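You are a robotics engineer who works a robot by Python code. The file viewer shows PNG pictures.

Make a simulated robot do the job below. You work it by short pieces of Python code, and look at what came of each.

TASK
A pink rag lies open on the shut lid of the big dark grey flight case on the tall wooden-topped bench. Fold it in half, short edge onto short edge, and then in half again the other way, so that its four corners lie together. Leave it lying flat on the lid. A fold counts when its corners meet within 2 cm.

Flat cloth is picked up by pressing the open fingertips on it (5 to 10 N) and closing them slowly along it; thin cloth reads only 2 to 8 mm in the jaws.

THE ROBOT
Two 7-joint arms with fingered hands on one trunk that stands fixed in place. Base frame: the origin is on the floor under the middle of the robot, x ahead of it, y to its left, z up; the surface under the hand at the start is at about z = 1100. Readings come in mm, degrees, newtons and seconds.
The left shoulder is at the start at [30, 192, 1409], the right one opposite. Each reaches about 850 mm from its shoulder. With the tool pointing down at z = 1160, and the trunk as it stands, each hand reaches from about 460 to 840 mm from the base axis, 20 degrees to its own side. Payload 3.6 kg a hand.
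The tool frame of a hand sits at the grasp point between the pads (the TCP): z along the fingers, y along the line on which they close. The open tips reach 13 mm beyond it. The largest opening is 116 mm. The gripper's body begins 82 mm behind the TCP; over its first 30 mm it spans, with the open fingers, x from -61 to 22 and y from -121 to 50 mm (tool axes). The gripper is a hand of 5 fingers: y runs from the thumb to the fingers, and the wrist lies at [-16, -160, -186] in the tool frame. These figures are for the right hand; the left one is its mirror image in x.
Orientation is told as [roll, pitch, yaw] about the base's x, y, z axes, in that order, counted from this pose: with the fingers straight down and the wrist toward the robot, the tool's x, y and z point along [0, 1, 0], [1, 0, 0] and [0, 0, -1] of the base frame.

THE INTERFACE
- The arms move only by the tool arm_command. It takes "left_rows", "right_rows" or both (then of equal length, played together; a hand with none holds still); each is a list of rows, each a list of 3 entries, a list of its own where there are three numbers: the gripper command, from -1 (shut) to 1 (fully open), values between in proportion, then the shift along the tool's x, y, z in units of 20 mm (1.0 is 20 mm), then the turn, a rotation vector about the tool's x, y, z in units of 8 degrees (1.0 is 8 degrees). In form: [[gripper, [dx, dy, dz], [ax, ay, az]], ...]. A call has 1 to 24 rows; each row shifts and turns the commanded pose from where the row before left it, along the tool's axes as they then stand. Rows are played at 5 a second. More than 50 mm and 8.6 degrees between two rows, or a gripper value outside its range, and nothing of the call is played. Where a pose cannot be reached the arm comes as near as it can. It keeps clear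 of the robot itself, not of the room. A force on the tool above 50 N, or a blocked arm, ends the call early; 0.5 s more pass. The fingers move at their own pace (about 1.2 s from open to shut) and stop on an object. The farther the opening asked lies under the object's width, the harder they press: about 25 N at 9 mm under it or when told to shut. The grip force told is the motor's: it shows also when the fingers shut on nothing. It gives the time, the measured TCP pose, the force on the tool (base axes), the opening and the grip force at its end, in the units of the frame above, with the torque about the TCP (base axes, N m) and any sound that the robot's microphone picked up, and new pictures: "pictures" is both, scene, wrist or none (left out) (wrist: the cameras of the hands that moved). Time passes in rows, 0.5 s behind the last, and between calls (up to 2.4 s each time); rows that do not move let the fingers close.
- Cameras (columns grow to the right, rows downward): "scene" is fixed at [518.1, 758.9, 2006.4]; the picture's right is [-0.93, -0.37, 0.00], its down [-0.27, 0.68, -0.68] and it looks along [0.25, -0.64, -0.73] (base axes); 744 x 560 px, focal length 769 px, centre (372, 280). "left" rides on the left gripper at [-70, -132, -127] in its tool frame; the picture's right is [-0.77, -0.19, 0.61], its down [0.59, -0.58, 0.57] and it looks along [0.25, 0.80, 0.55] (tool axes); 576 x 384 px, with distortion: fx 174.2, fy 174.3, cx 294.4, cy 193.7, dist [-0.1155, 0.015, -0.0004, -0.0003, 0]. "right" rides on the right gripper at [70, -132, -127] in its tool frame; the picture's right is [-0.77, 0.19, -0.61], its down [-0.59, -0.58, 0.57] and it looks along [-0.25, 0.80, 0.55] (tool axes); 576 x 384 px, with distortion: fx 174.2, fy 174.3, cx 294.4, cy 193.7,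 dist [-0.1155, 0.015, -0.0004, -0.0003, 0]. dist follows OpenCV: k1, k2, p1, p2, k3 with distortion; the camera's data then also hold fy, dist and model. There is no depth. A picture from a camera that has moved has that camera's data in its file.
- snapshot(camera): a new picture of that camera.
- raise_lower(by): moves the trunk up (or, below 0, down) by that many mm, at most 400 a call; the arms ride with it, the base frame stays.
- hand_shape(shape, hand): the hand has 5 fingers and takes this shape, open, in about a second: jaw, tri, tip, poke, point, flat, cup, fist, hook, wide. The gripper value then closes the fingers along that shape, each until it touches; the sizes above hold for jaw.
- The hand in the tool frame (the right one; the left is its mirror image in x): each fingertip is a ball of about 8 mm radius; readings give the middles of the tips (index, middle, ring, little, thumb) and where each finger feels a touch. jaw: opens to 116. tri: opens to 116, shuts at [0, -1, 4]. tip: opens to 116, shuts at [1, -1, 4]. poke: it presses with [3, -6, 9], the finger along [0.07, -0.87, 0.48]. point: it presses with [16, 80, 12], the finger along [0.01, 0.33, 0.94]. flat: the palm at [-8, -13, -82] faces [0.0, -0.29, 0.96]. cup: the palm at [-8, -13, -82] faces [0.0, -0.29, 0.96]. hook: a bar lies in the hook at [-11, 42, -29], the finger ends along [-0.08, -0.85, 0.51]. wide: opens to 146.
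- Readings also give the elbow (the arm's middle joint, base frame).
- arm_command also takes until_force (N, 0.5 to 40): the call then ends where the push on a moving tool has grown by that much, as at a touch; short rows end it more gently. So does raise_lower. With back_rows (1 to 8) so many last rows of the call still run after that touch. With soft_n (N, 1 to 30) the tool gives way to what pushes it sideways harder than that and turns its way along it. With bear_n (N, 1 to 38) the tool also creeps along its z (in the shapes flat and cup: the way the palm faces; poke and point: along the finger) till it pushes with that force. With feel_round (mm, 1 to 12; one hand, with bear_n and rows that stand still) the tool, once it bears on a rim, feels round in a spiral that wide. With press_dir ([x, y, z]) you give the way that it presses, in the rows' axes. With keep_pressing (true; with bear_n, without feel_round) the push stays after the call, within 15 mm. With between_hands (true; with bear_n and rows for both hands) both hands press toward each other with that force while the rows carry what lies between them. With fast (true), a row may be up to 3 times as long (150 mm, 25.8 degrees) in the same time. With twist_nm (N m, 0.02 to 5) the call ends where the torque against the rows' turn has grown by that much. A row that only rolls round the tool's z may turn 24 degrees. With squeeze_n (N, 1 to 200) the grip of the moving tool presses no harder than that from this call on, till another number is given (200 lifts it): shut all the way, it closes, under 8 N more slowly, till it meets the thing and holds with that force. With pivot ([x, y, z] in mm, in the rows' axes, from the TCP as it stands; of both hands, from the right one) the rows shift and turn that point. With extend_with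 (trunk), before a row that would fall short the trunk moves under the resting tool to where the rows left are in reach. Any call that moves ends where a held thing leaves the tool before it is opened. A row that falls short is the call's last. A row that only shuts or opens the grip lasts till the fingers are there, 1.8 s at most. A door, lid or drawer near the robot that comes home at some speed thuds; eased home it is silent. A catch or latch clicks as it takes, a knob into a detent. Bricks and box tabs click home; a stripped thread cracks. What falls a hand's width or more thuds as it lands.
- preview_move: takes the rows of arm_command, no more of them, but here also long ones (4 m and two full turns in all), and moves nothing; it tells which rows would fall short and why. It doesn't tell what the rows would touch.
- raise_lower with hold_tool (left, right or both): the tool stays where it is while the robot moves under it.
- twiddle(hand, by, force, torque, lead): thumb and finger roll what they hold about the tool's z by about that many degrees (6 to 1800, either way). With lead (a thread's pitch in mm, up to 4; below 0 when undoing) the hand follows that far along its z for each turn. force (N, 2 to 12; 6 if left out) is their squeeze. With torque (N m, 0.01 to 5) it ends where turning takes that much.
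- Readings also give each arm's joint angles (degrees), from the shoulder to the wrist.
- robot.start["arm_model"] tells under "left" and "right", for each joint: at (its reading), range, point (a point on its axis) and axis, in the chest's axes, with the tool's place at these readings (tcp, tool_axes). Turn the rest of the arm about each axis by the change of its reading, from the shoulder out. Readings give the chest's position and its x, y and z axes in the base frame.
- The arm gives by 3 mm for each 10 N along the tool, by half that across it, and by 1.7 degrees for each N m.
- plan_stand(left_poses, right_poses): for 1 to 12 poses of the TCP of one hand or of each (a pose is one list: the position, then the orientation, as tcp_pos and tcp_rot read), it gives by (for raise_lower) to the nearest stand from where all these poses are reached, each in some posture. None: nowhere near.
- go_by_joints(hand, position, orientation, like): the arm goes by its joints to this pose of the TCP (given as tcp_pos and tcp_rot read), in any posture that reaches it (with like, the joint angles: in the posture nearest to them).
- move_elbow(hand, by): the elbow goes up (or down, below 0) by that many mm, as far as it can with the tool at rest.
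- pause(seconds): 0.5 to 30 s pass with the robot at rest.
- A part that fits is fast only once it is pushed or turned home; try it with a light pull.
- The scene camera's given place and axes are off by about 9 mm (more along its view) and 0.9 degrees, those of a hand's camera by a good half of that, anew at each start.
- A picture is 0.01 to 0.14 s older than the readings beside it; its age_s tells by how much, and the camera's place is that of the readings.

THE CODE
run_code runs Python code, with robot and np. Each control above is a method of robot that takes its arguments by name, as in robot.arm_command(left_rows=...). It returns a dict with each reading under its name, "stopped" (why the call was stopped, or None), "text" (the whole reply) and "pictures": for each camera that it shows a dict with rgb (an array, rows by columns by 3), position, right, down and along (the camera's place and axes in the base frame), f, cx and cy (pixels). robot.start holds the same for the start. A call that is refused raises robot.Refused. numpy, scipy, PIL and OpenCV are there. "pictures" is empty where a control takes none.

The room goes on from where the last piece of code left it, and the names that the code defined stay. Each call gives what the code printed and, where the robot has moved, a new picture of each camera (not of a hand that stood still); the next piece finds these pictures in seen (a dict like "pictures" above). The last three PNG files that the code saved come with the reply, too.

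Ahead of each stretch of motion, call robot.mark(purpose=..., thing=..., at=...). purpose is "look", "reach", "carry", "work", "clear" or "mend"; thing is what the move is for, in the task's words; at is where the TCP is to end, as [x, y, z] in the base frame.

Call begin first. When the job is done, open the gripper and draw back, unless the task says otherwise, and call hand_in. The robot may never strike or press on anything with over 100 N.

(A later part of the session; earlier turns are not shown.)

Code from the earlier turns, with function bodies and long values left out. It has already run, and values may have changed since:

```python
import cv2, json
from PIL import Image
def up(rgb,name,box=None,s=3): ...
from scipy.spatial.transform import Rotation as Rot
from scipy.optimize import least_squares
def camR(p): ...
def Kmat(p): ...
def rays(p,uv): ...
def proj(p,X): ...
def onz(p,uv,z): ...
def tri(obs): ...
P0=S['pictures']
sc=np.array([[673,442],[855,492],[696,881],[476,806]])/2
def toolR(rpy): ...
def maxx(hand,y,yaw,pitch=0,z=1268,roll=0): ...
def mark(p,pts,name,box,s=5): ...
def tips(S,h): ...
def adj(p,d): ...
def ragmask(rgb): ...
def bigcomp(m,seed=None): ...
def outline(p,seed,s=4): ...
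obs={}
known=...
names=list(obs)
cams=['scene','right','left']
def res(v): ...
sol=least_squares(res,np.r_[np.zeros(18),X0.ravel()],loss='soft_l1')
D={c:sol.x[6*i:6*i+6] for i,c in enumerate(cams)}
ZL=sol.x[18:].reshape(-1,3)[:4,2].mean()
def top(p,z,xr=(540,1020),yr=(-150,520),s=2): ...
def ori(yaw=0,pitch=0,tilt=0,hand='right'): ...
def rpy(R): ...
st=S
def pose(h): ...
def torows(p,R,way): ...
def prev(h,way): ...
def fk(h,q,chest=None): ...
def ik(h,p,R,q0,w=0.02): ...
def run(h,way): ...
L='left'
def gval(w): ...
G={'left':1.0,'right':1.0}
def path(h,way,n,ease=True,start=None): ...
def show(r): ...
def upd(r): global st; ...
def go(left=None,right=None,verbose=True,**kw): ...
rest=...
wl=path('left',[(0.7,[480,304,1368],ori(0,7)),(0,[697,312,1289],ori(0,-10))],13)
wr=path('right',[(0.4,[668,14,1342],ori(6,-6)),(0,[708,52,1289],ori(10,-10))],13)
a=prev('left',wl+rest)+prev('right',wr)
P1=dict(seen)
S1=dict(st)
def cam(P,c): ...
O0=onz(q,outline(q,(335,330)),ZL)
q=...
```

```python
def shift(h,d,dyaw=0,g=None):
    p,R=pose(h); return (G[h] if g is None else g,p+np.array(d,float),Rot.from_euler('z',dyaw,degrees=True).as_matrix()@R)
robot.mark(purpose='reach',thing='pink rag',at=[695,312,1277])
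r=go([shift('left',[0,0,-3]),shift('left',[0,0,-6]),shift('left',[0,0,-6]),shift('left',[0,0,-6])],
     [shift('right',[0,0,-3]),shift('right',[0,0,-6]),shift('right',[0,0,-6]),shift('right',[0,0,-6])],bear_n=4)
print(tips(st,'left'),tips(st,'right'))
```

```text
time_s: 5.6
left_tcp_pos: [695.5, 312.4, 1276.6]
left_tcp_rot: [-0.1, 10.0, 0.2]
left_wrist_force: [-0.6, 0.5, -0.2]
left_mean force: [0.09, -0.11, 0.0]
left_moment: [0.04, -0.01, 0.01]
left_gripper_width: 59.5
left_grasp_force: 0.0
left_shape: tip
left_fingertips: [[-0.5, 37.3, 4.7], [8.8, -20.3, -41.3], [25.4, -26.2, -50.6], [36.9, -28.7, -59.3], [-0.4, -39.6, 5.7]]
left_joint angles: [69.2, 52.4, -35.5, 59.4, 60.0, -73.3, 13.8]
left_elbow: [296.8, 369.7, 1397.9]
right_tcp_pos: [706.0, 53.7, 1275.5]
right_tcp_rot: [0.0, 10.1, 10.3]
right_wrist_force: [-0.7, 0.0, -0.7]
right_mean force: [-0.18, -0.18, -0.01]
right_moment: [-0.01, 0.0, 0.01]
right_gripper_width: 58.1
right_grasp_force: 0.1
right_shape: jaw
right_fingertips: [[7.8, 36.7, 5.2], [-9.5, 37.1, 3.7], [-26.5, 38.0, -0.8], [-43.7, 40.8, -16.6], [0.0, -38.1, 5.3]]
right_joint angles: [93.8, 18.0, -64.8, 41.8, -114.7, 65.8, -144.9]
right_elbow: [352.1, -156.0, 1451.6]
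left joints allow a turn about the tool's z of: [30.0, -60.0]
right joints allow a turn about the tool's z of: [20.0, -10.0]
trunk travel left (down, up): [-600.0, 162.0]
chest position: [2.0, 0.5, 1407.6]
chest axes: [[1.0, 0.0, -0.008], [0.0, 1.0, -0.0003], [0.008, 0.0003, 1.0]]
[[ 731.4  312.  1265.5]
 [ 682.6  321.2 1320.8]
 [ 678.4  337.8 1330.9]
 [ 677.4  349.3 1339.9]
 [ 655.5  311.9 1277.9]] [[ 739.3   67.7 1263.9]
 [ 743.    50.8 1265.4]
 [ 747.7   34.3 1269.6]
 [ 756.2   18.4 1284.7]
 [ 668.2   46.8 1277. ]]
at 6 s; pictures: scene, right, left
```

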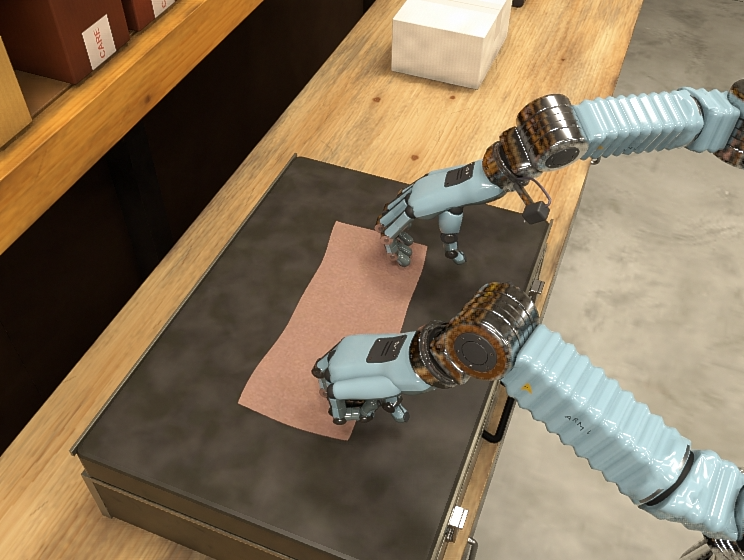

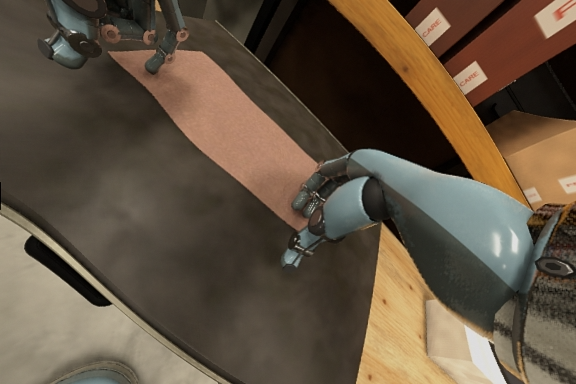

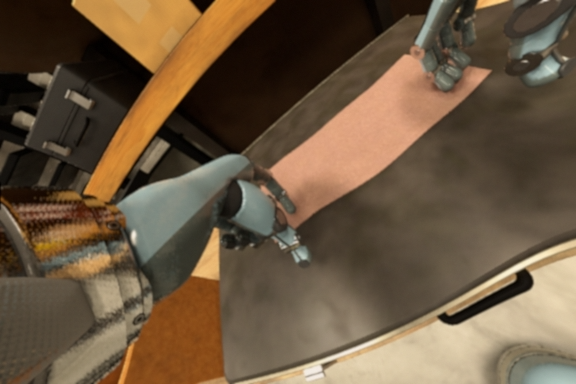

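```python
from scipy.spatial import cKDTree
P2=dict(seen);S2=dict(st)
def edgepts(p,O,z,Dc,half=6):
    """subpixel edge points of the rag near the projected outline O (pink inside, dark grey outside)"""
    q=adj(p,Dc); U=proj(q,np.c_[O[:,:2],np.full(len(O),z)])
    T=np.roll(U,-2,0)-np.roll(U,2,0);T/=np.linalg.norm(T,axis=1,keepdims=True)+1e-9
    N=np.c_[T[:,1],-T[:,0]]
    if np.mean(np.sum(N*(U-U.mean(0)),1))<0:N=-N
    s=np.arange(-half,half+.01,.25)
    xy=U[:,None,:]+N[:,None,:]*s[None,:,None]
    f=cv2.remap(p['rgb'].astype(np.float32),xy[...,0].astype(np.float32),xy[...,1].astype(np.float32),cv2.INTER_LINEAR)
    out=[]
    for i in range(len(U)):
        a=f[i,:4].mean(0);b=f[i,-4:].mean(0)
        if a[0]>140 and a[0]-a[1]>28 and b[0]<105 and 3<b[0]-b[2]<28 and b[0]>b[1]>45:
            v=f[i,:,0];th=(a[0]+b[0])/2;k=np.where((v[:-1]>=th)&(v[1:]<th))[0]
            if len(k)==1 and v.min()>b[0]-15:
                k=k[0];out.append(U[i]+N[i]*(s[k]+.25*(v[k]-th)/(v[k]-v[k+1])))
    return np.array(out)
uvS=outline(P0['scene'],(335,330))
uvS=edgepts(P0['scene'],onz(cam(P0,'scene'),uvS[::4],ZL),ZL,D['scene'],4)
E=[(c,P,edgepts(P[c],O0[::12],ZL,D[c],7 if P is not P0 else 4)) for c in ['right','left'] for P in [P0,P1,P2]]
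print([len(e[2]) for e in E],len(uvS))
def res2(v):
    Dv={c:v[6*i:6*i+6] for i,c in enumerate(cams)};z=v[18]
    Os=onz(adj(P0['scene'],Dv['scene']),uvS,z); r=[]
    for c,P,e in E:
        U=proj(adj(P[c],Dv[c]),Os);k=cKDTree(U).query(e)[1]
        T=U[(k+3)%len(U)]-U[k-3];T/=np.linalg.norm(T,axis=1,keepdims=True)
        d=e-U[k];r+=list((d[:,0]*T[:,1]-d[:,1]*T[:,0])/1.0)
    C={c:adj(P0[c],Dv[c]) for c in cams}
    for n,x in zip(names[4:],v[19:].reshape(-1,3)):
        for c,uv in obs[n].items(): r+=list((proj(C[c],x)[0]-uv)/1.0)
    for c,x,uv in known[:4]: r+=list((proj(C[c],x)[0]-uv)/2)
    r+=list(v[0:6]/[5,5,7,.5,.5,.5])+list(v[6:12]/[3,3,4,.3,.3,.3])+list(v[12:18]/[3,3,4,.3,.3,.3])
    return np.array(r)
sol2=least_squares(res2,np.r_[sol.x[:18],ZL,sol.x[30:]],loss='soft_l1',x_scale='jac')
np.set_printoptions(precision=2)
print(sol2.x[:18].reshape(3,6),sol2.x[18],sol2.x[19:].reshape(-1,3),np.std(sol2.fun[:-60]))
D={c:sol2.x[6*i:6*i+6] for i,c in enumerate(cams)};ZL=sol2.x[18]
np.set_printoptions(precision=1)
C0=onz(cam(P0,'scene'),sc-.5,ZL);print(C0)
```

```text
[181, 104, 95, 32, 33, 26] 576
[[  4.83   6.74 -13.38  -0.21  -0.14   0.21]
 [ -5.33  -1.35   6.49   0.25   0.03   0.35]
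 [  3.74  -3.7   -9.52  -0.02  -0.01   0.35]] 1260.766397240225 [[ 982.38 -102.19 1260.85]
 [ 981.31  476.68 1257.99]
 [ 561.81    1.51 1223.23]
 [ 674.48 -348.73 1099.79]
 [ 866.68 -359.77 1103.59]
 [1091.18   82.89 1449.17]] 0.6280979955058267
[[ 859.4   19.3 1260.8]
 [ 720.3   19.3 1260.8]
 [ 701.6  349.7 1260.8]
 [ 840.3  351.1 1260.8]]
at 6 s; pictures: none, as the robot has not moved
```

```python
r=go([shift('left',[0,0,0])]*6,[shift('right',[0,0,0])]*6,bear_n=4)
print(tips(st,'left'),tips(st,'right'))
```

```text
time_s: 7.3
left_tcp_pos: [694.7, 312.0, 1275.6]
left_tcp_rot: [0.0, 9.5, 0.0]
left_wrist_force: [0.1, -0.7, 4.4]
left_mean force: [0.45, 0.01, 2.67]
left_moment: [-0.02, -0.14, 0.02]
left_gripper_width: 59.5
left_grasp_force: 0.0
left_shape: tip
left_fingertips: [[-0.5, 37.3, 4.7], [8.8, -20.3, -41.3], [25.4, -26.2, -50.6], [36.9, -28.7, -59.3], [-0.4, -39.6, 5.7]]
left_touch: [[-2.8, 37.8, 14.0], -, -, -, -]
left_joint angles: [68.7, 52.6, -35.4, 59.9, 59.8, -72.7, 14.2]
left_elbow: [293.7, 371.3, 1393.2]
right_tcp_pos: [706.4, 52.9, 1275.0]
right_tcp_rot: [0.0, 9.7, 10.1]
right_wrist_force: [-0.4, 1.0, 4.6]
right_mean force: [0.41, -0.34, 3.02]
right_moment: [0.13, -0.13, -0.03]
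right_gripper_width: 57.9
right_grasp_force: 0.2
right_shape: jaw
right_fingertips: [[8.1, 37.4, 5.1], [-9.5, 37.1, 3.7], [-26.5, 38.0, -0.8], [-43.7, 40.8, -16.6], [0.0, -38.1, 5.3]]
right_joint angles: [93.4, 18.3, -65.0, 42.7, -115.0, 65.4, -144.3]
right_elbow: [353.5, -158.3, 1446.8]
left joints allow a turn about the tool's z of: [30.0, -60.0]
right joints allow a turn about the tool's z of: [20.0, -10.0]
trunk travel left (down, up): [-600.0, 162.0]
chest position: [1.0, 0.4, 1407.3]
chest axes: [[1.0, -0.0002, -0.0071], [0.0002, 1.0, 0.0001], [0.0071, -0.0001, 1.0]]
[[ 730.7  311.5 1264.8]
 [ 681.5  320.8 1319.7]
 [ 677.2  337.4 1329.8]
 [ 676.2  348.9 1338.8]
 [ 654.7  311.6 1276.5]] [[ 740.4   67.2 1263.7]
 [ 743.5   49.9 1265.1]
 [ 748.1   33.4 1269.4]
 [ 756.4   17.4 1284.5]
 [ 668.5   46.2 1276.2]]
at 7 s; pictures: scene
```

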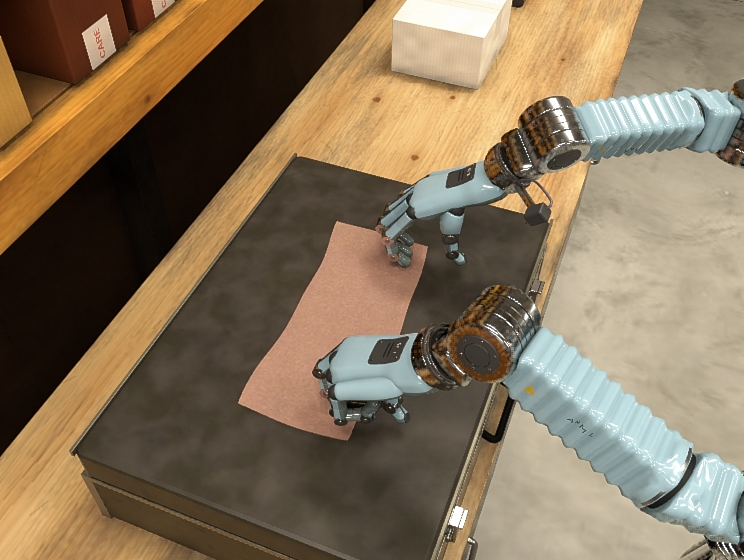

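```python
TL_=shift('left',[-106,-92,0],-2.7);TR_=shift('right',[-118,-92,0],-2.7)
robot.mark(purpose='carry',thing='pink rag',at=TL_[1].round().tolist())
wl=path('left',[shift('left',[-106*.3,-92*.3,0],-.8)],5);wr=path('right',[shift('right',[-118*.3,-92*.3,0],-.8)],5)
r=go(wl,wr,bear_n=4,keep_pressing=True)
```

```text
time_s: 8.8
left_tcp_pos: [663.3, 285.6, 1276.1]
left_tcp_rot: [0.2, 9.6, -0.7]
left_wrist_force: [1.2, -0.5, 3.5]
left_still pressing with: 4
left_moment: [-0.04, -0.11, -0.01]
left_gripper_width: 58.6
left_grasp_force: 0.0
left_shape: tip
left_fingertips: [[0.6, 36.0, 3.4], [8.8, -20.3, -41.3], [25.4, -26.2, -50.6], [36.9, -28.7, -59.3], [-0.4, -39.6, 5.7]]
left_joint angles: [64.3, 55.9, -34.5, 74.4, 59.1, -76.6, 22.6]
left_elbow: [278.2, 390.9, 1387.2]
right_tcp_pos: [670.3, 25.3, 1276.5]
right_tcp_rot: [0.0, 9.7, 9.2]
right_wrist_force: [-0.5, 0.3, 1.8]
right_still pressing with: 4
right_moment: [0.08, -0.09, 0.03]
right_gripper_width: 58.4
right_grasp_force: 0.0
right_shape: jaw
right_fingertips: [[8.2, 36.2, 4.5], [-9.5, 37.1, 3.7], [-26.5, 38.0, -0.8], [-43.7, 40.8, -16.6], [0.0, -38.1, 5.3]]
right_joint angles: [90.0, 29.5, -65.9, 64.5, -117.2, 70.3, -133.4]
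right_elbow: [354.4, -221.1, 1446.3]
left joints allow a turn about the tool's z of: [40.0, -70.0]
right joints allow a turn about the tool's z of: [40.0, -20.0]
trunk travel left (down, up): [-600.0, 162.0]
chest position: [2.2, 0.3, 1408.4]
chest axes: [[1.0, -0.0001, -0.0075], [0.0001, 1.0, -0.0001], [0.0075, 0.0001, 1.0]]
at 9 s; pictures: scene, right, left
```

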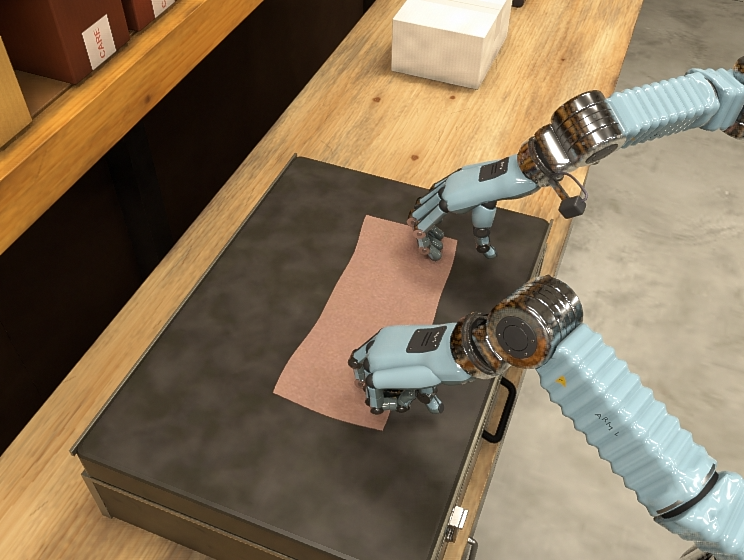

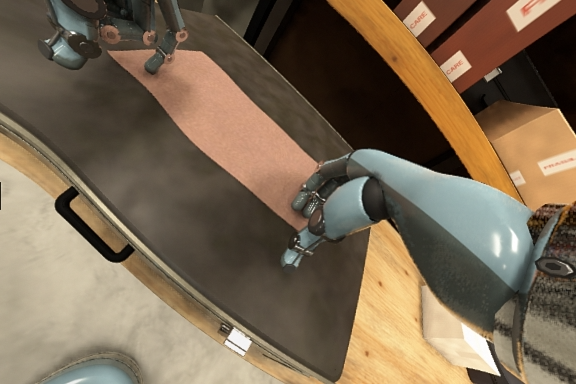

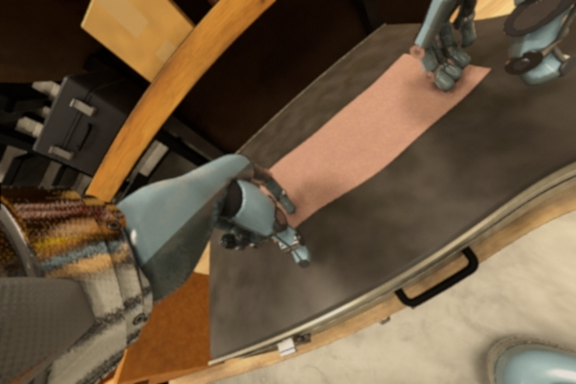

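```python
ZL=1256.3
def res3(v):
    v=v.copy();v[18]=ZL
    return res2(v)
sol2=least_squares(res3,sol2.x,loss='soft_l1')
np.set_printoptions(precision=2)
print(sol2.x[:18].reshape(3,6),sol2.x[19:].reshape(-1,3),np.std(sol2.fun[:-60]))
D={c:sol2.x[6*i:6*i+6] for i,c in enumerate(cams)}
np.set_printoptions(precision=1)
C0=onz(cam(P0,'scene'),sc-.5,ZL);print(C0)
O0=onz(cam(P0,'scene'),outline(P0['scene'],(335,330)),ZL)
Image.fromarray(np.vstack([top(cam(P0,'scene'),ZL,(540,900)),top(cam(seen,'scene'),ZL,(540,900))])).save('t.png')
Image.fromarray(top(cam(seen,'right'),ZL,(540,900))).save('t2.png')
```

```text
[[  3.63   7.19 -13.81  -0.15  -0.18   0.32]
 [ -5.34   1.72   9.38   0.22   0.12   0.4 ]
 [  5.99  -2.87  -7.3    0.05  -0.07   0.37]] [[ 984.36 -103.78 1256.5 ]
 [ 983.36  477.   1252.77]
 [ 562.13   -0.5  1219.53]
 [ 674.77 -349.18 1097.42]
 [ 867.23 -359.88 1100.85]
 [1094.49   81.37 1444.78]] 0.6335153122999191
[[ 861.1   17.6 1256.3]
 [ 721.5   17.2 1256.3]
 [ 702.4  349.  1256.3]
 [ 841.6  350.7 1256.3]]
at 9 s; pictures: t.png, t2.png
```

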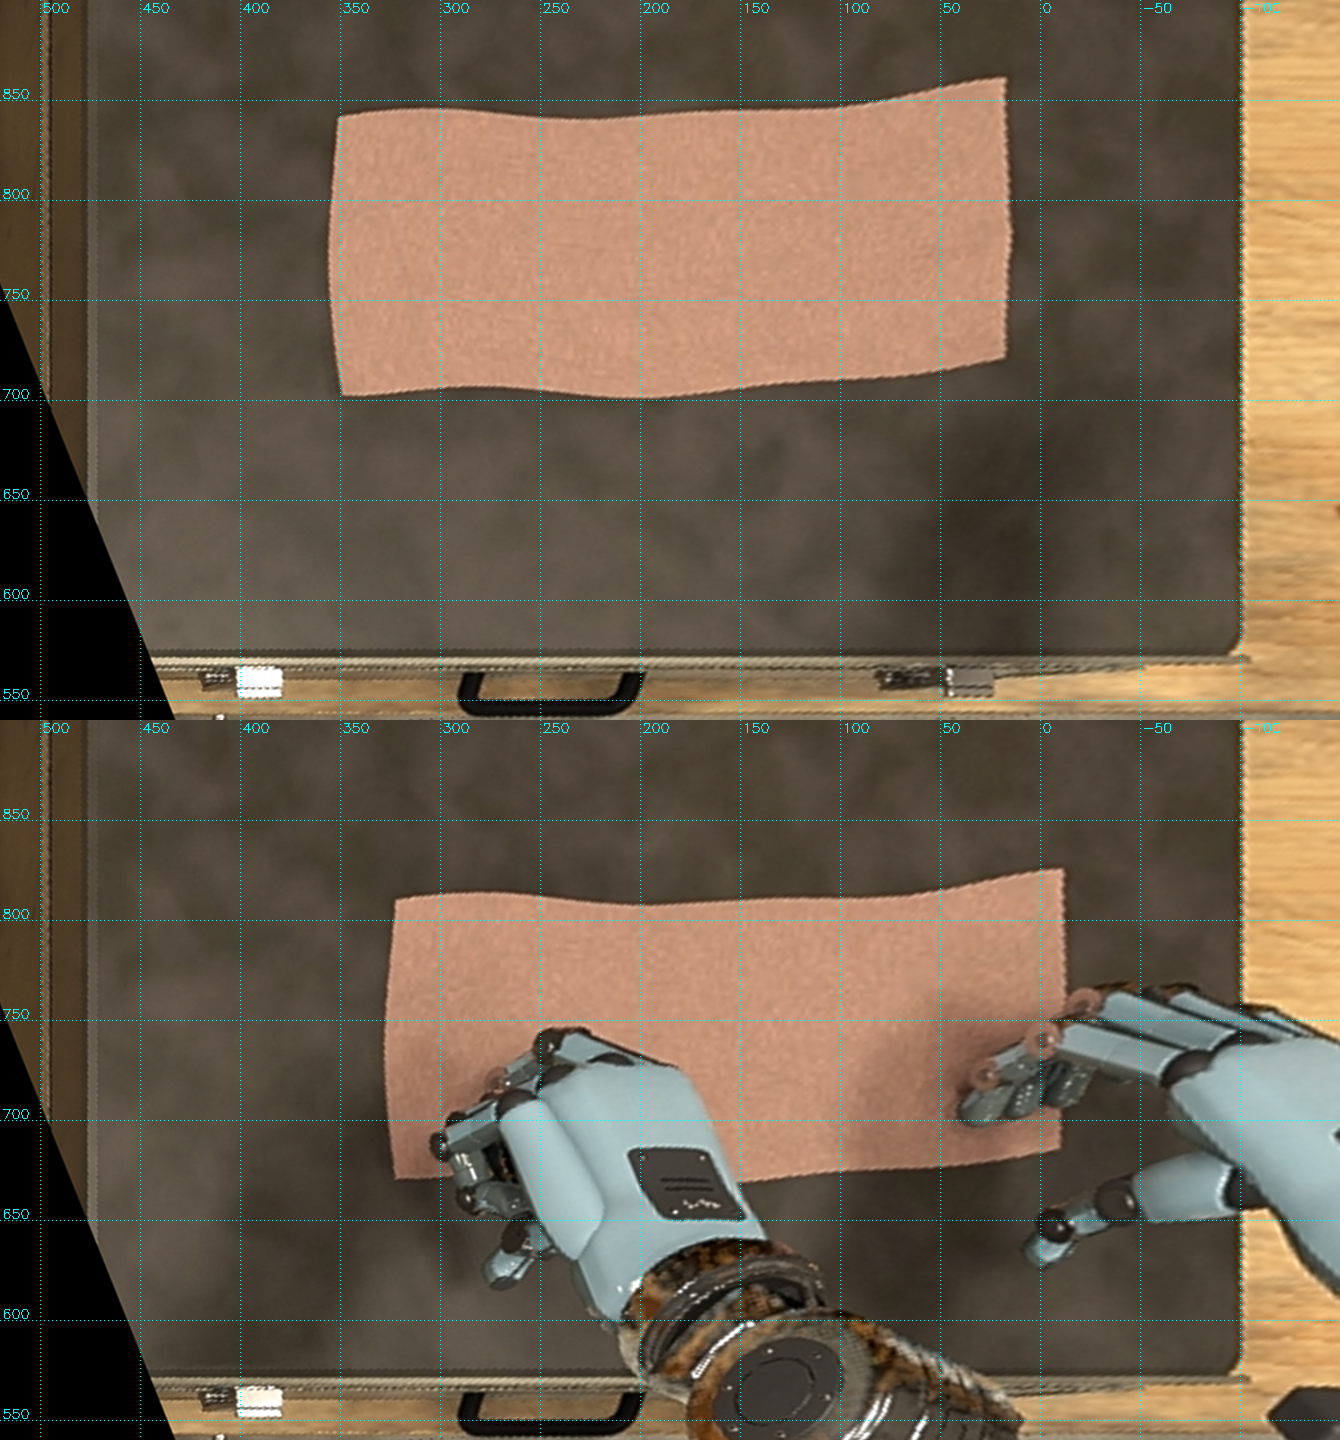

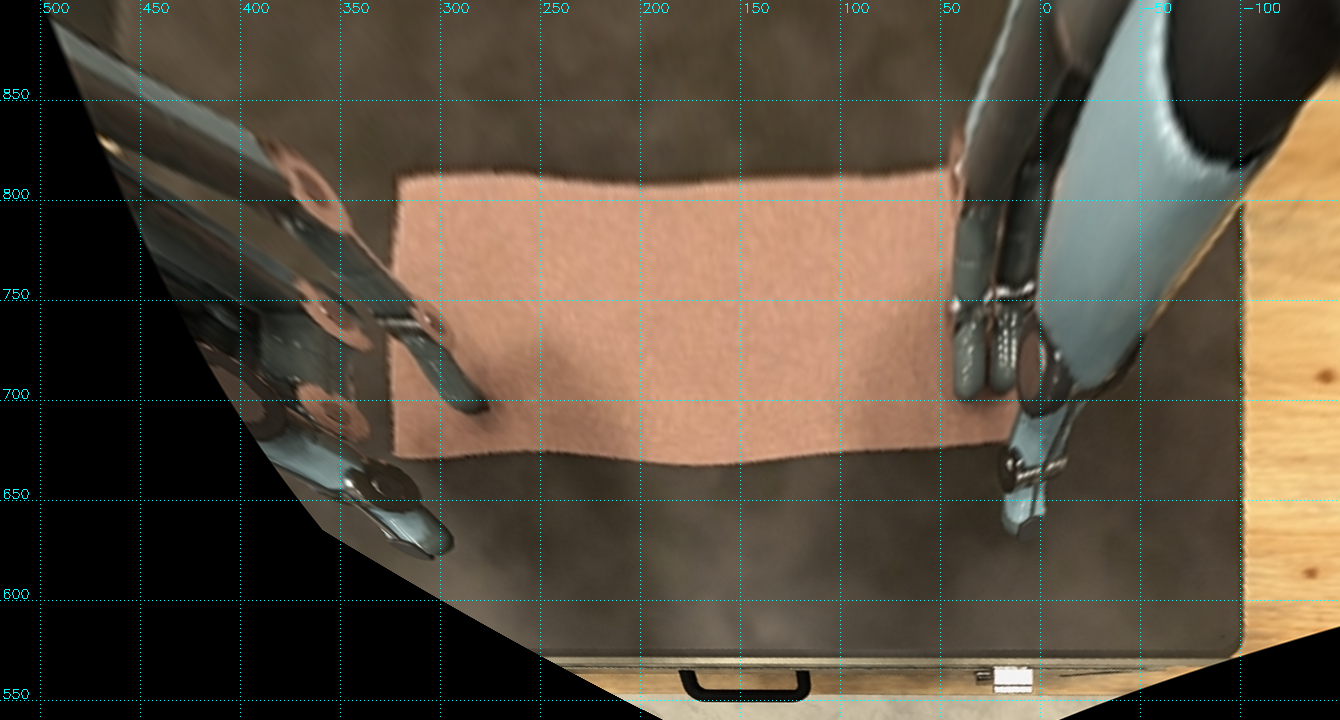

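```python
def atz(T,h): 
    p=T[1].copy();p[2]=pose(h)[0][2]-1.0;return (T[0],p,T[2])
wl=path('left',[atz(TL_,'left')],9);wr=path('right',[atz(TR_,'right')],9)
r=go(wl,wr,bear_n=4)
Image.fromarray(np.vstack([top(cam(r['pictures'] or {c:robot.snapshot(camera=c)['pictures'][c] for c in cams},c),ZL,(540,800),(-150,370)) for c in ['scene','right']])).save('t.png')
```

```text
time_s: 11.1
left_tcp_pos: [588.2, 219.8, 1277.1]
left_tcp_rot: [-0.2, 9.8, -2.7]
left_wrist_force: [-0.3, 0.1, 0.9]
left_moment: [-0.03, -0.03, -0.02]
left_gripper_width: 58.7
left_grasp_force: 0.1
left_shape: tip
left_fingertips: [[-1.0, 38.3, 3.9], [8.8, -20.3, -41.3], [25.4, -26.2, -50.6], [36.9, -28.7, -59.3], [-0.4, -39.6, 5.7]]
left_joint angles: [58.5, 59.7, -32.6, 99.5, 58.4, -84.5, 38.9]
left_elbow: [257.8, 408.7, 1373.8]
right_tcp_pos: [587.8, -40.6, 1276.1]
right_tcp_rot: [0.2, 9.9, 7.6]
right_wrist_force: [-0.4, 0.8, 0.9]
right_moment: [0.04, -0.02, -0.03]
right_gripper_width: 57.6
right_grasp_force: 0.1
right_shape: jaw
right_fingertips: [[9.2, 36.5, 4.3], [-9.5, 37.1, 3.7], [-26.5, 38.0, -0.8], [-43.7, 40.8, -16.6], [0.0, -38.1, 5.3]]
right_joint angles: [84.4, 48.2, -64.6, 96.8, -117.9, 76.9, -119.6]
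right_elbow: [321.2, -324.3, 1448.3]
left joints allow a turn about the tool's z of: [70.0, -100.0]
right joints allow a turn about the tool's z of: [80.0, -30.0]
trunk travel left (down, up): [-600.0, 162.0]
chest position: [2.6, 0.2, 1408.4]
chest axes: [[1.0, -0.0001, -0.0078], [0.0001, 1.0, -0.0001], [0.0078, 0.0001, 1.0]]
at 11 s; pictures: scene, right, left, t.png
```

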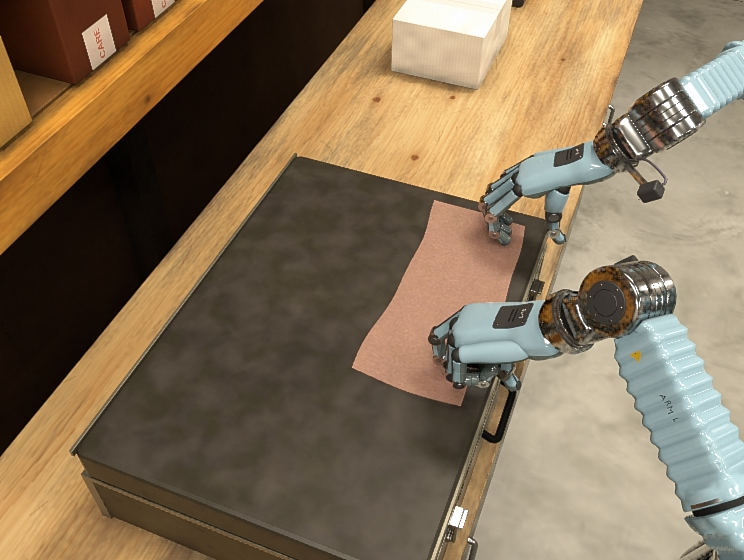

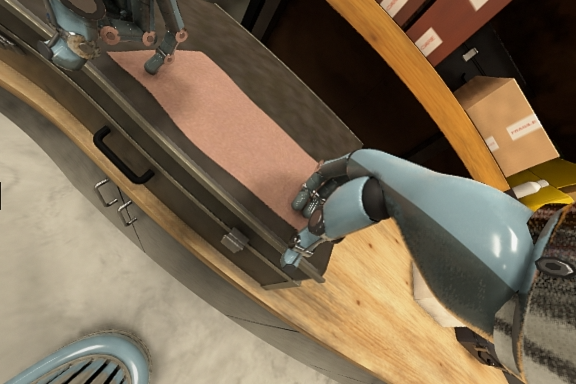

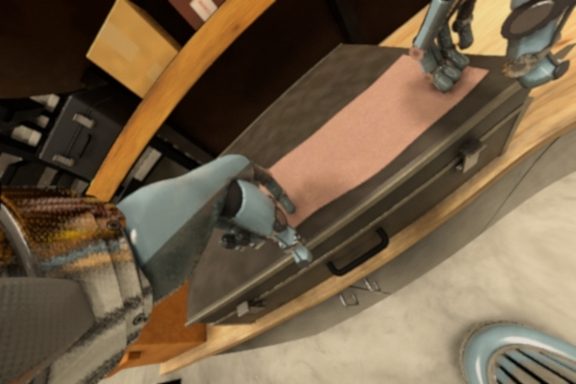

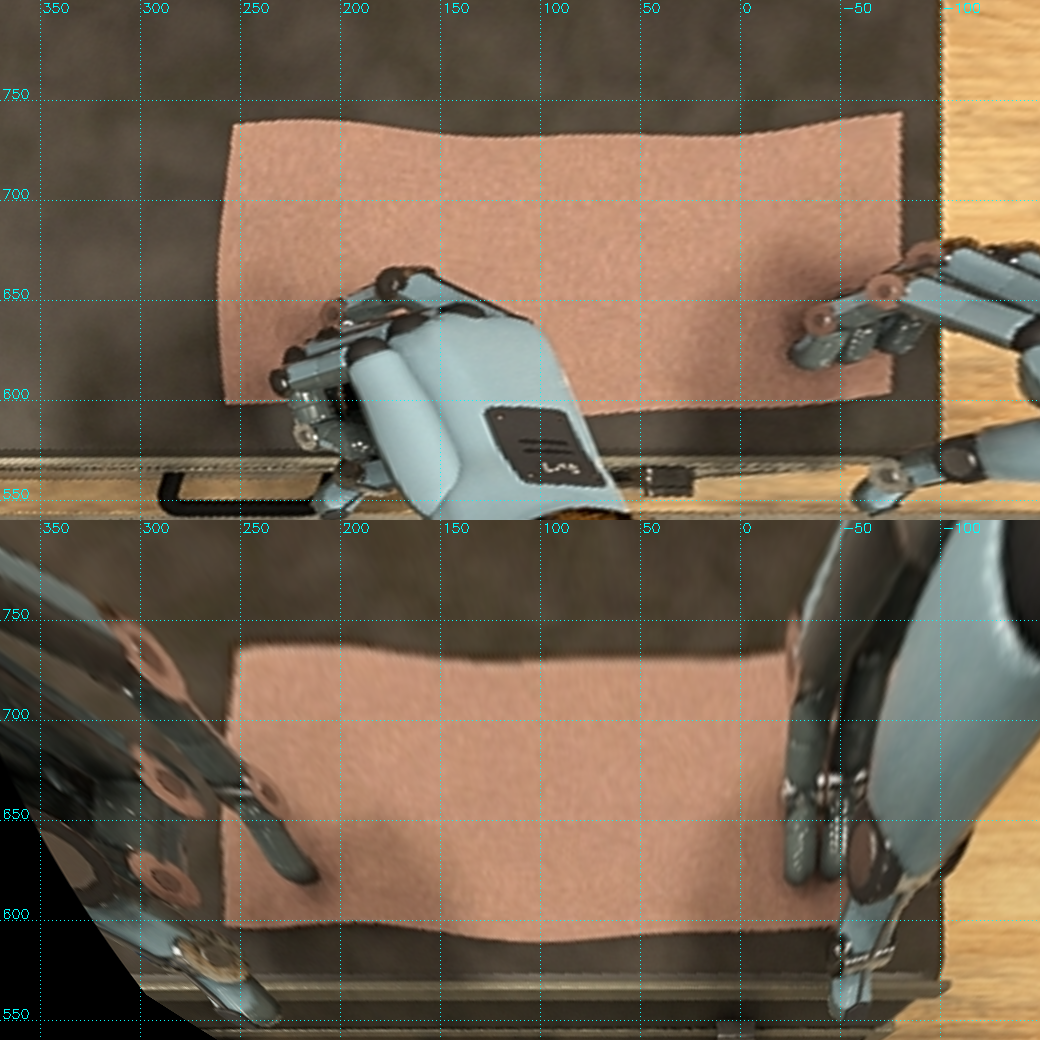

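```python
RP=ori(-90,0,28,L)
g1=gval(32)
wl=path('left',[(0,[592,221,1294],ori(-8,-9,2,L)),(-.25,[632,228,1300],ori(-50,-4,16,L)),(g1,[664,230,1288],ori(-86,0,27,L)),(g1,[666,230,1277],RP)],18)
wr=path('right',[(0,[589,-44,1298],ori(8,-9)),(0,[610,-140,1330],ori(14,-4)),(0,[650,-250,1335],ori(22,0))],18)
rest=[(0,[666,230,1266],RP),(0,[668,80,1350],ori(-90,-10,28,L)),(0,[671,-70,1275],ori(-90,-20,28,L)),(0,[671,-100,1275],ori(-90,-20,28,L))]
a=prev('left',wl+rest)+prev('right',wr);print(a)
if 'short' not in a:
    robot.mark(purpose='reach',thing='left short edge of the pink rag',at=[666,230,1269])
    r=go(wl,wr)
    print(tips(st,'left'))
```

```text
every row is in reach
left fingertips at the last pose, as now bent (base frame): [[671.0, -134.0, 1257.0], [658.0, -95.0, 1318.0], [669.0, -95.0, 1336.0], [674.0, -97.0, 1349.0], [672.0, -62.0, 1283.0]]every row is in reach
right fingertips at the last pose, as now bent (base frame): [[681.0, -227.0, 1329.0], [689.0, -244.0, 1330.0], [696.0, -260.0, 1335.0], [704.0, -275.0, 1350.0], [615.0, -263.0, 1329.0]]
time_s: 15.8
left_tcp_pos: [664.6, 229.2, 1274.4]
left_tcp_rot: [28.0, 0.0, -90.2]
left_wrist_force: [-0.7, -0.6, 0.7]
left_moment: [0.0, 0.01, 0.0]
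left_gripper_width: 33.1
left_grasp_force: 0.1
left_shape: tip
left_fingertips: [[0.1, 22.3, 4.8], [8.8, -20.3, -41.3], [26.0, -27.5, -51.1], [36.9, -28.7, -59.3], [-0.9, -25.1, 3.9]]
left_joint angles: [69.3, 45.3, -22.8, 37.3, 100.2, -85.8, -102.7]
left_elbow: [311.6, 342.3, 1385.7]
right_tcp_pos: [650.7, -247.4, 1333.8]
right_tcp_rot: [0.2, 0.2, 21.6]
right_wrist_force: [0.2, -0.8, -0.1]
right_moment: [-0.03, 0.0, -0.03]
right_gripper_width: 58.5
right_grasp_force: 0.0
right_shape: jaw
right_fingertips: [[7.3, 37.7, 5.0], [-9.5, 37.1, 3.7], [-26.5, 38.0, -0.8], [-43.7, 40.8, -16.6], [0.0, -38.1, 5.3]]
right_joint angles: [78.0, 71.7, -60.5, 81.2, -89.7, 52.7, -173.0]
right_elbow: [244.0, -426.9, 1466.6]
left joints allow a turn about the tool's z of: [0.0, -50.0]
right joints allow a turn about the tool's z of: [100.0, 0.0]
trunk travel left (down, up): [-600.0, 162.0]
chest position: [2.4, 0.1, 1408.9]
chest axes: [[1.0, 0.0, -0.0078], [0.0, 1.0, 0.0002], [0.0078, -0.0002, 1.0]]
[[ 666.9  206.9 1270.2]
 [ 653.1  249.5 1315. ]
 [ 663.7  256.7 1331.7]
 [ 669.4  257.9 1344.1]
 [ 665.7  254.3 1270.5]]
at 16 s; pictures: scene, right, left
```

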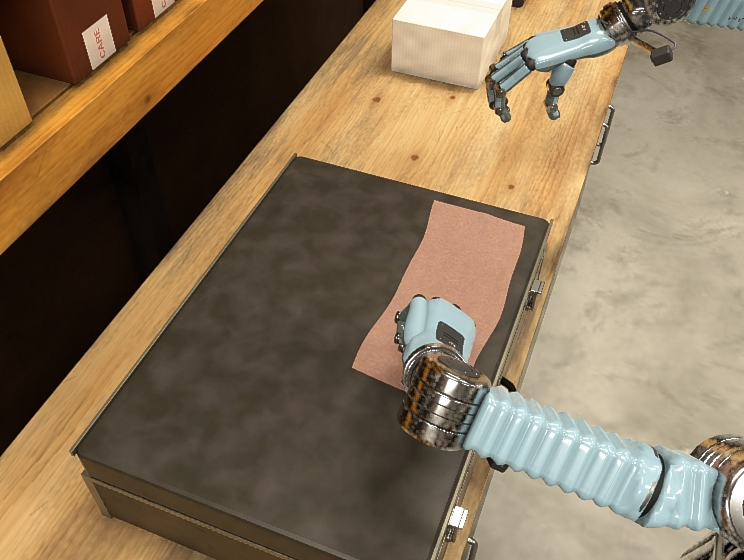

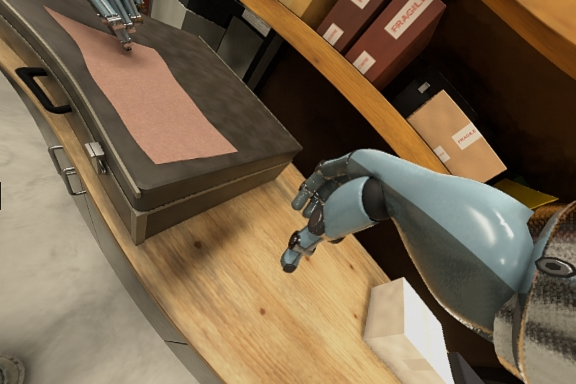

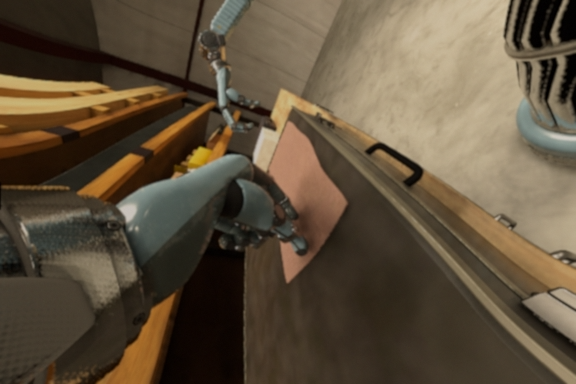

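```python
P3=dict(seen)
def zoom(P,c,box,s,name,pts=None):
    q=cam(P,c); mark(q,[] if pts is None else proj(q,np.array(pts,float)),name,box,s)
T=tips(st,'left')[[0,4]];Tg=T.copy();Tg[:,2]=ZL
K=np.array([[738,253,ZL],[598,257,ZL],[743,-81,ZL],[603,-75,ZL],[668,260.5,ZL]])
zoom(P3,'left',(220,110,380,290),6,'a.png',np.r_[T,Tg,K])
zoom(P3,'right',(30,0,260,180),5,'b.png',np.r_[T,Tg,K])
```

```text
at 16 s; pictures: a.png, b.png
```

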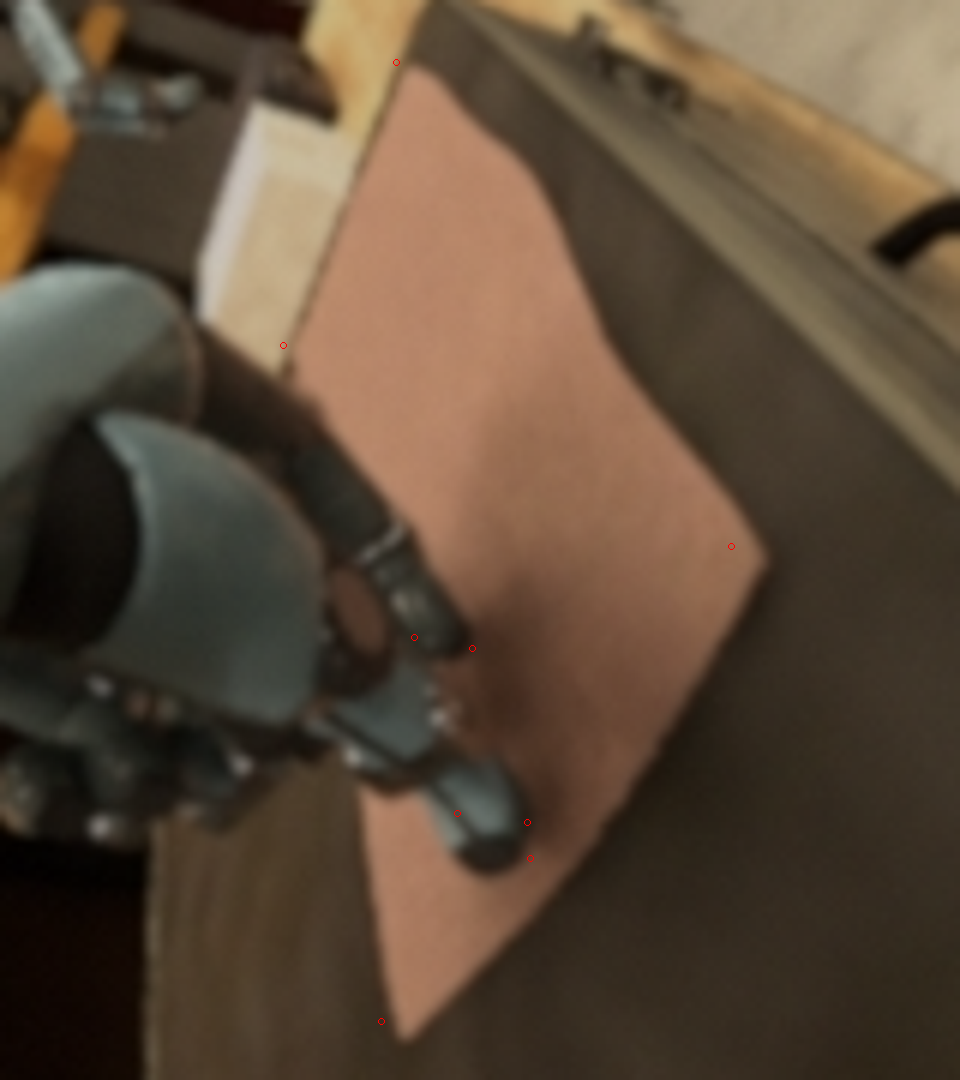

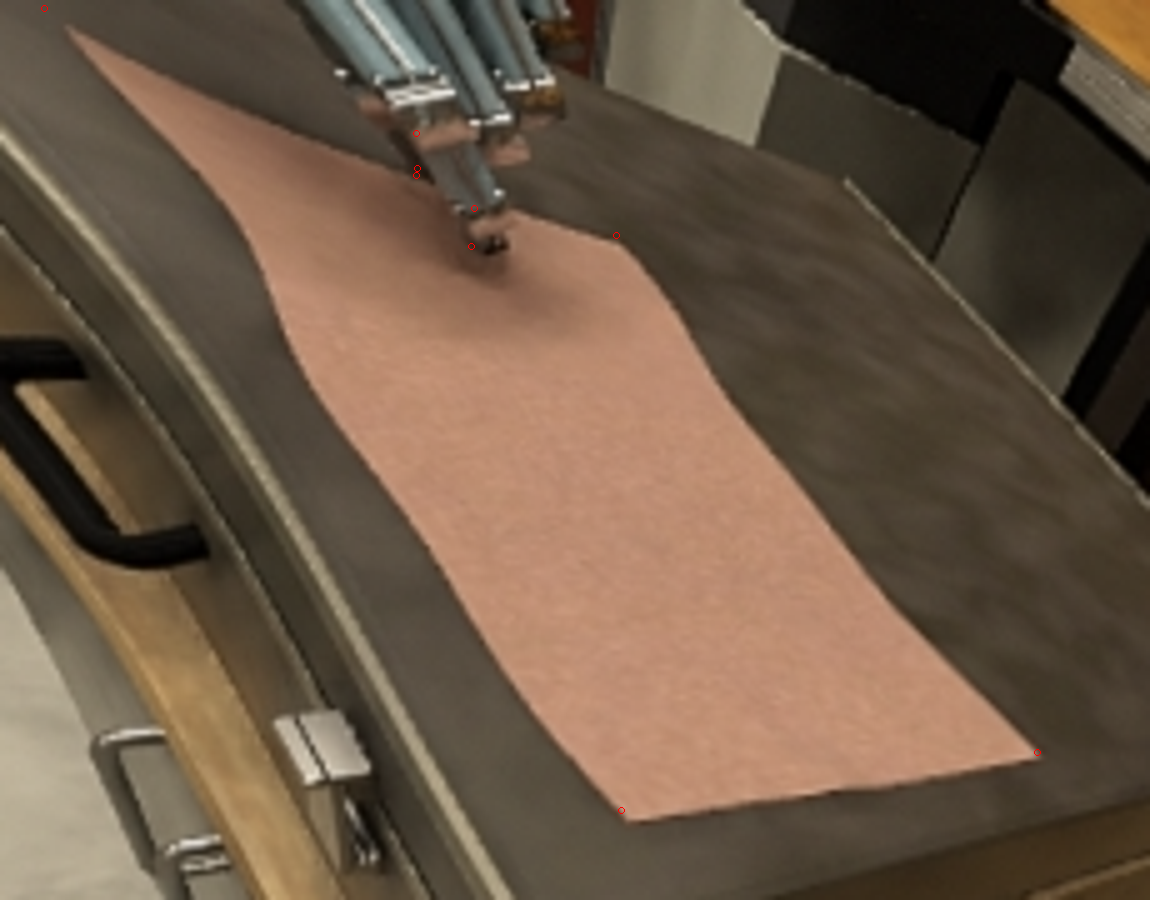

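```python
def rigid(O,v):
    c=O.mean(0);a=np.radians(v[2]);M=np.array([[np.cos(a),-np.sin(a),0],[np.sin(a),np.cos(a),0],[0,0,1]])
    return (O-c)@M.T+c+[v[0],v[1],0]
def cres(q,Os,e):
    U=proj(q,Os);k=cKDTree(U).query(e)[1]
    T=U[(k+3)%len(U)]-U[k-3];T/=np.linalg.norm(T,axis=1,keepdims=True)
    d=e-U[k];return d[:,0]*T[:,1]-d[:,1]*T[:,0]
v3=np.array([-111.,-95,-2.5])
Os=onz(cam(P0,'scene'),uvS,ZL)
e3s=edgepts(P3['scene'],rigid(Os,v3)[::3],ZL,D['scene'],6)
v3=least_squares(lambda v:cres(cam(P3,'scene'),rigid(Os,v),e3s),v3,loss='soft_l1').x;print(v3,len(e3s),np.std(cres(cam(P3,'scene'),rigid(Os,v3),e3s)))
def edgepts2(p,O,z,Dc,half=6,lo=120):
    q=adj(p,Dc); U=proj(q,np.c_[O[:,:2],np.full(len(O),z)])
    T=np.roll(U,-2,0)-np.roll(U,2,0);T/=np.linalg.norm(T,axis=1,keepdims=True)+1e-9
    N=np.c_[T[:,1],-T[:,0]]
    if np.mean(np.sum(N*(U-U.mean(0)),1))<0:N=-N
    s=np.arange(-half,half+.01,.25)
    xy=U[:,None,:]+N[:,None,:]*s[None,:,None]
    f=cv2.remap(p['rgb'].astype(np.float32),xy[...,0].astype(np.float32),xy[...,1].astype(np.float32),cv2.INTER_LINEAR)
    out=[]
    for i in range(len(U)):
        a=f[i,:4].mean(0);b=f[i,-4:].mean(0)
        if a[0]>lo and a[0]-a[1]>28 and b[0]<105 and 3<b[0]-b[2]<32 and b[0]>b[1]>35:
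            v=f[i,:,0];th=(a[0]+b[0])/2;k=np.where((v[:-1]>=th)&(v[1:]<th))[0]
            if len(k)==1 and v.min()>b[0]-15:
                k=k[0];out.append(U[i]+N[i]*(s[k]+.25*(v[k]-th)/(v[k]-v[k+1])))
    return np.array(out)
Z6=np.zeros(6)
E3=[(c,P3,edgepts2(P3[c],rigid(Os,v3)[::3],ZL,Z6,10)) for c in ['right','left']]+[('scene',P3,e3s)]
E=[(c,P,edgepts2(P[c],Os[::4],ZL,D[c],7 if P is not P0 else 5)) for c in ['right','left'] for P in [P0,P1,P2]]
print([len(e[2]) for e in E+E3])
known2=[('left',P3,T[0],np.array([432,625])/6+[219.5,109.5]),('left',P3,T[1],np.array([480,815])/6+[219.5,109.5]),
 ('scene',P1,tips(S1,'right')[0],np.array([737,337])/4+[219.5,169.5]),('scene',P1,tips(S1,'right')[4],np.array([957,325])/4+[219.5,169.5]),('scene',P1,tips(S1,'left')[4],np.array([725,958])/4+[219.5,169.5]),
 ('right',P1,tips(S1,'left')[0],np.array([287,264])/4+[79.5,-.5]),('right',P1,tips(S1,'right')[0],np.array([873,815])/4+[79.5,-.5]),('right',P1,tips(S1,'right')[4],np.array([840,1045])/4+[79.5,-.5]),
 ('left',P1,tips(S1,'right')[0],np.array([820,252])/4+[239.5,19.5]),('left',P1,tips(S1,'left')[4],np.array([252,950])/4+[239.5,19.5])]+[(c,P0,x,uv) for c,x,uv in known]
def res4(v,parts=False):
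    Dv={c:v[6*i:6*i+6] for i,c in enumerate(cams)};z=ZL
    Os=onz(adj(P0['scene'],Dv['scene']),uvS,z); r=[]
    for c,P,e in E: r.append(cres(adj(P[c],Dv[c]),Os,e)/1.5)
    for c,P,e in E3: r.append(cres(adj(P[c],Dv[c]),rigid(Os,v[18:21]),e)/1.5)
    C={c:adj(P0[c],Dv[c]) for c in cams}
    r.append(np.concatenate([(proj(C[c],x)[0]-uv) for n,x in zip(names[4:],v[21:].reshape(-1,3)) for c,uv in obs[n].items()]))
    r.append(np.concatenate([(proj(adj(P[c],Dv[c]),x)[0]-uv)/1.5 for c,P,x,uv in known2]))
    r.append(np.r_[v[0:6]/[5,5,7,.5,.5,.5],v[6:12]/[3,3,4,.3,.3,.3],v[12:18]/[3,3,4,.3,.3,.3]]*1.5)
    return r if parts else np.concatenate(r)
sol4=least_squares(res4,np.r_[np.zeros(18),v3,sol2.x[19:]],loss='soft_l1')
np.set_printoptions(precision=2)
print(sol4.x[:18].reshape(3,6),sol4.x[18:21],sol4.x[21:].reshape(-1,3));pr=res4(sol4.x,True)
print([(round(x.mean()*1.5,2),round(x.std()*1.5,2)) for x in pr]);print(pr[-2].reshape(-1,2)*1.5)
D={c:sol4.x[6*i:6*i+6] for i,c in enumerate(cams)}
np.set_printoptions(precision=1)
Os=onz(cam(P0,'scene'),uvS,ZL);O3=rigid(Os,sol4.x[18:21])
C0=onz(cam(P0,'scene'),sc-.5,ZL);C3=rigid(np.r_[Os,C0],sol4.x[18:21])[-4:];print(C3,O3[:,1].max(),O3[O3[:,1].argmax()])
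zoom(P3,'left',(220,110,380,290),6,'a.png',np.r_[T,Tg,O3[::8]])
```

```text
[-110.2  -94.9   -2.4] 155 0.1549208934603947
[144, 101, 98, 122, 68, 39, 162, 63, 155]
[[ -1.39   3.14 -30.43   0.13  -0.26   0.36]
 [ -3.5    0.98   8.25   0.04   0.36   0.26]
 [  1.72  -2.35  -7.74   0.08  -0.07   0.23]] [-111.96  -96.64   -2.33] [[ 989.52 -103.18 1256.  ]
 [ 988.87  485.4  1254.53]
 [ 562.39    0.39 1219.01]
 [ 674.61 -346.24 1098.66]
 [ 869.82 -360.58 1098.79]
 [1101.89   83.52 1447.09]]
[(np.float64(-0.09), np.float64(0.29)), (np.float64(-0.08), np.float64(0.93)), (np.float64(0.01), np.float64(0.92)), (np.float64(-0.12), np.float64(0.17)), (np.float64(0.16), np.float64(0.33)), (np.float64(0.04), np.float64(0.32)), (np.float64(0.24), np.float64(0.83)), (np.float64(-0.35), np.float64(1.08)), (np.float64(0.04), np.float64(0.18)), (np.float64(-0.13), np.float64(0.65)), (np.float64(0.11), np.float64(1.4)), (np.float64(-0.18), np.float64(3.07))]
[[ 0.44  1.5 ]
 [ 0.43 -0.97]
 [ 1.03  0.32]
 [ 0.3   0.54]
 [ 0.5  -1.88]
 [-0.19 -0.01]
 [ 0.27  0.6 ]
 [ 0.5  -2.37]
 [ 2.73  1.23]
 [ 0.75  0.5 ]
 [ 0.08  0.52]
 [-0.64  0.39]
 [ 0.31  1.39]
 [ 0.64  1.22]
 [-0.26 -5.08]
 [-1.53  0.27]
 [-2.13  1.91]
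 [-1.16  1.9 ]]
[[ 745.5  -80.7 1256.3]
 [ 604.   -75.7 1256.3]
 [ 598.9  260.8 1256.3]
 [ 740.2  257.  1256.3]] 265.44620324558616 [ 654.   265.4 1256.3]
at 16 s; pictures: a.png
```

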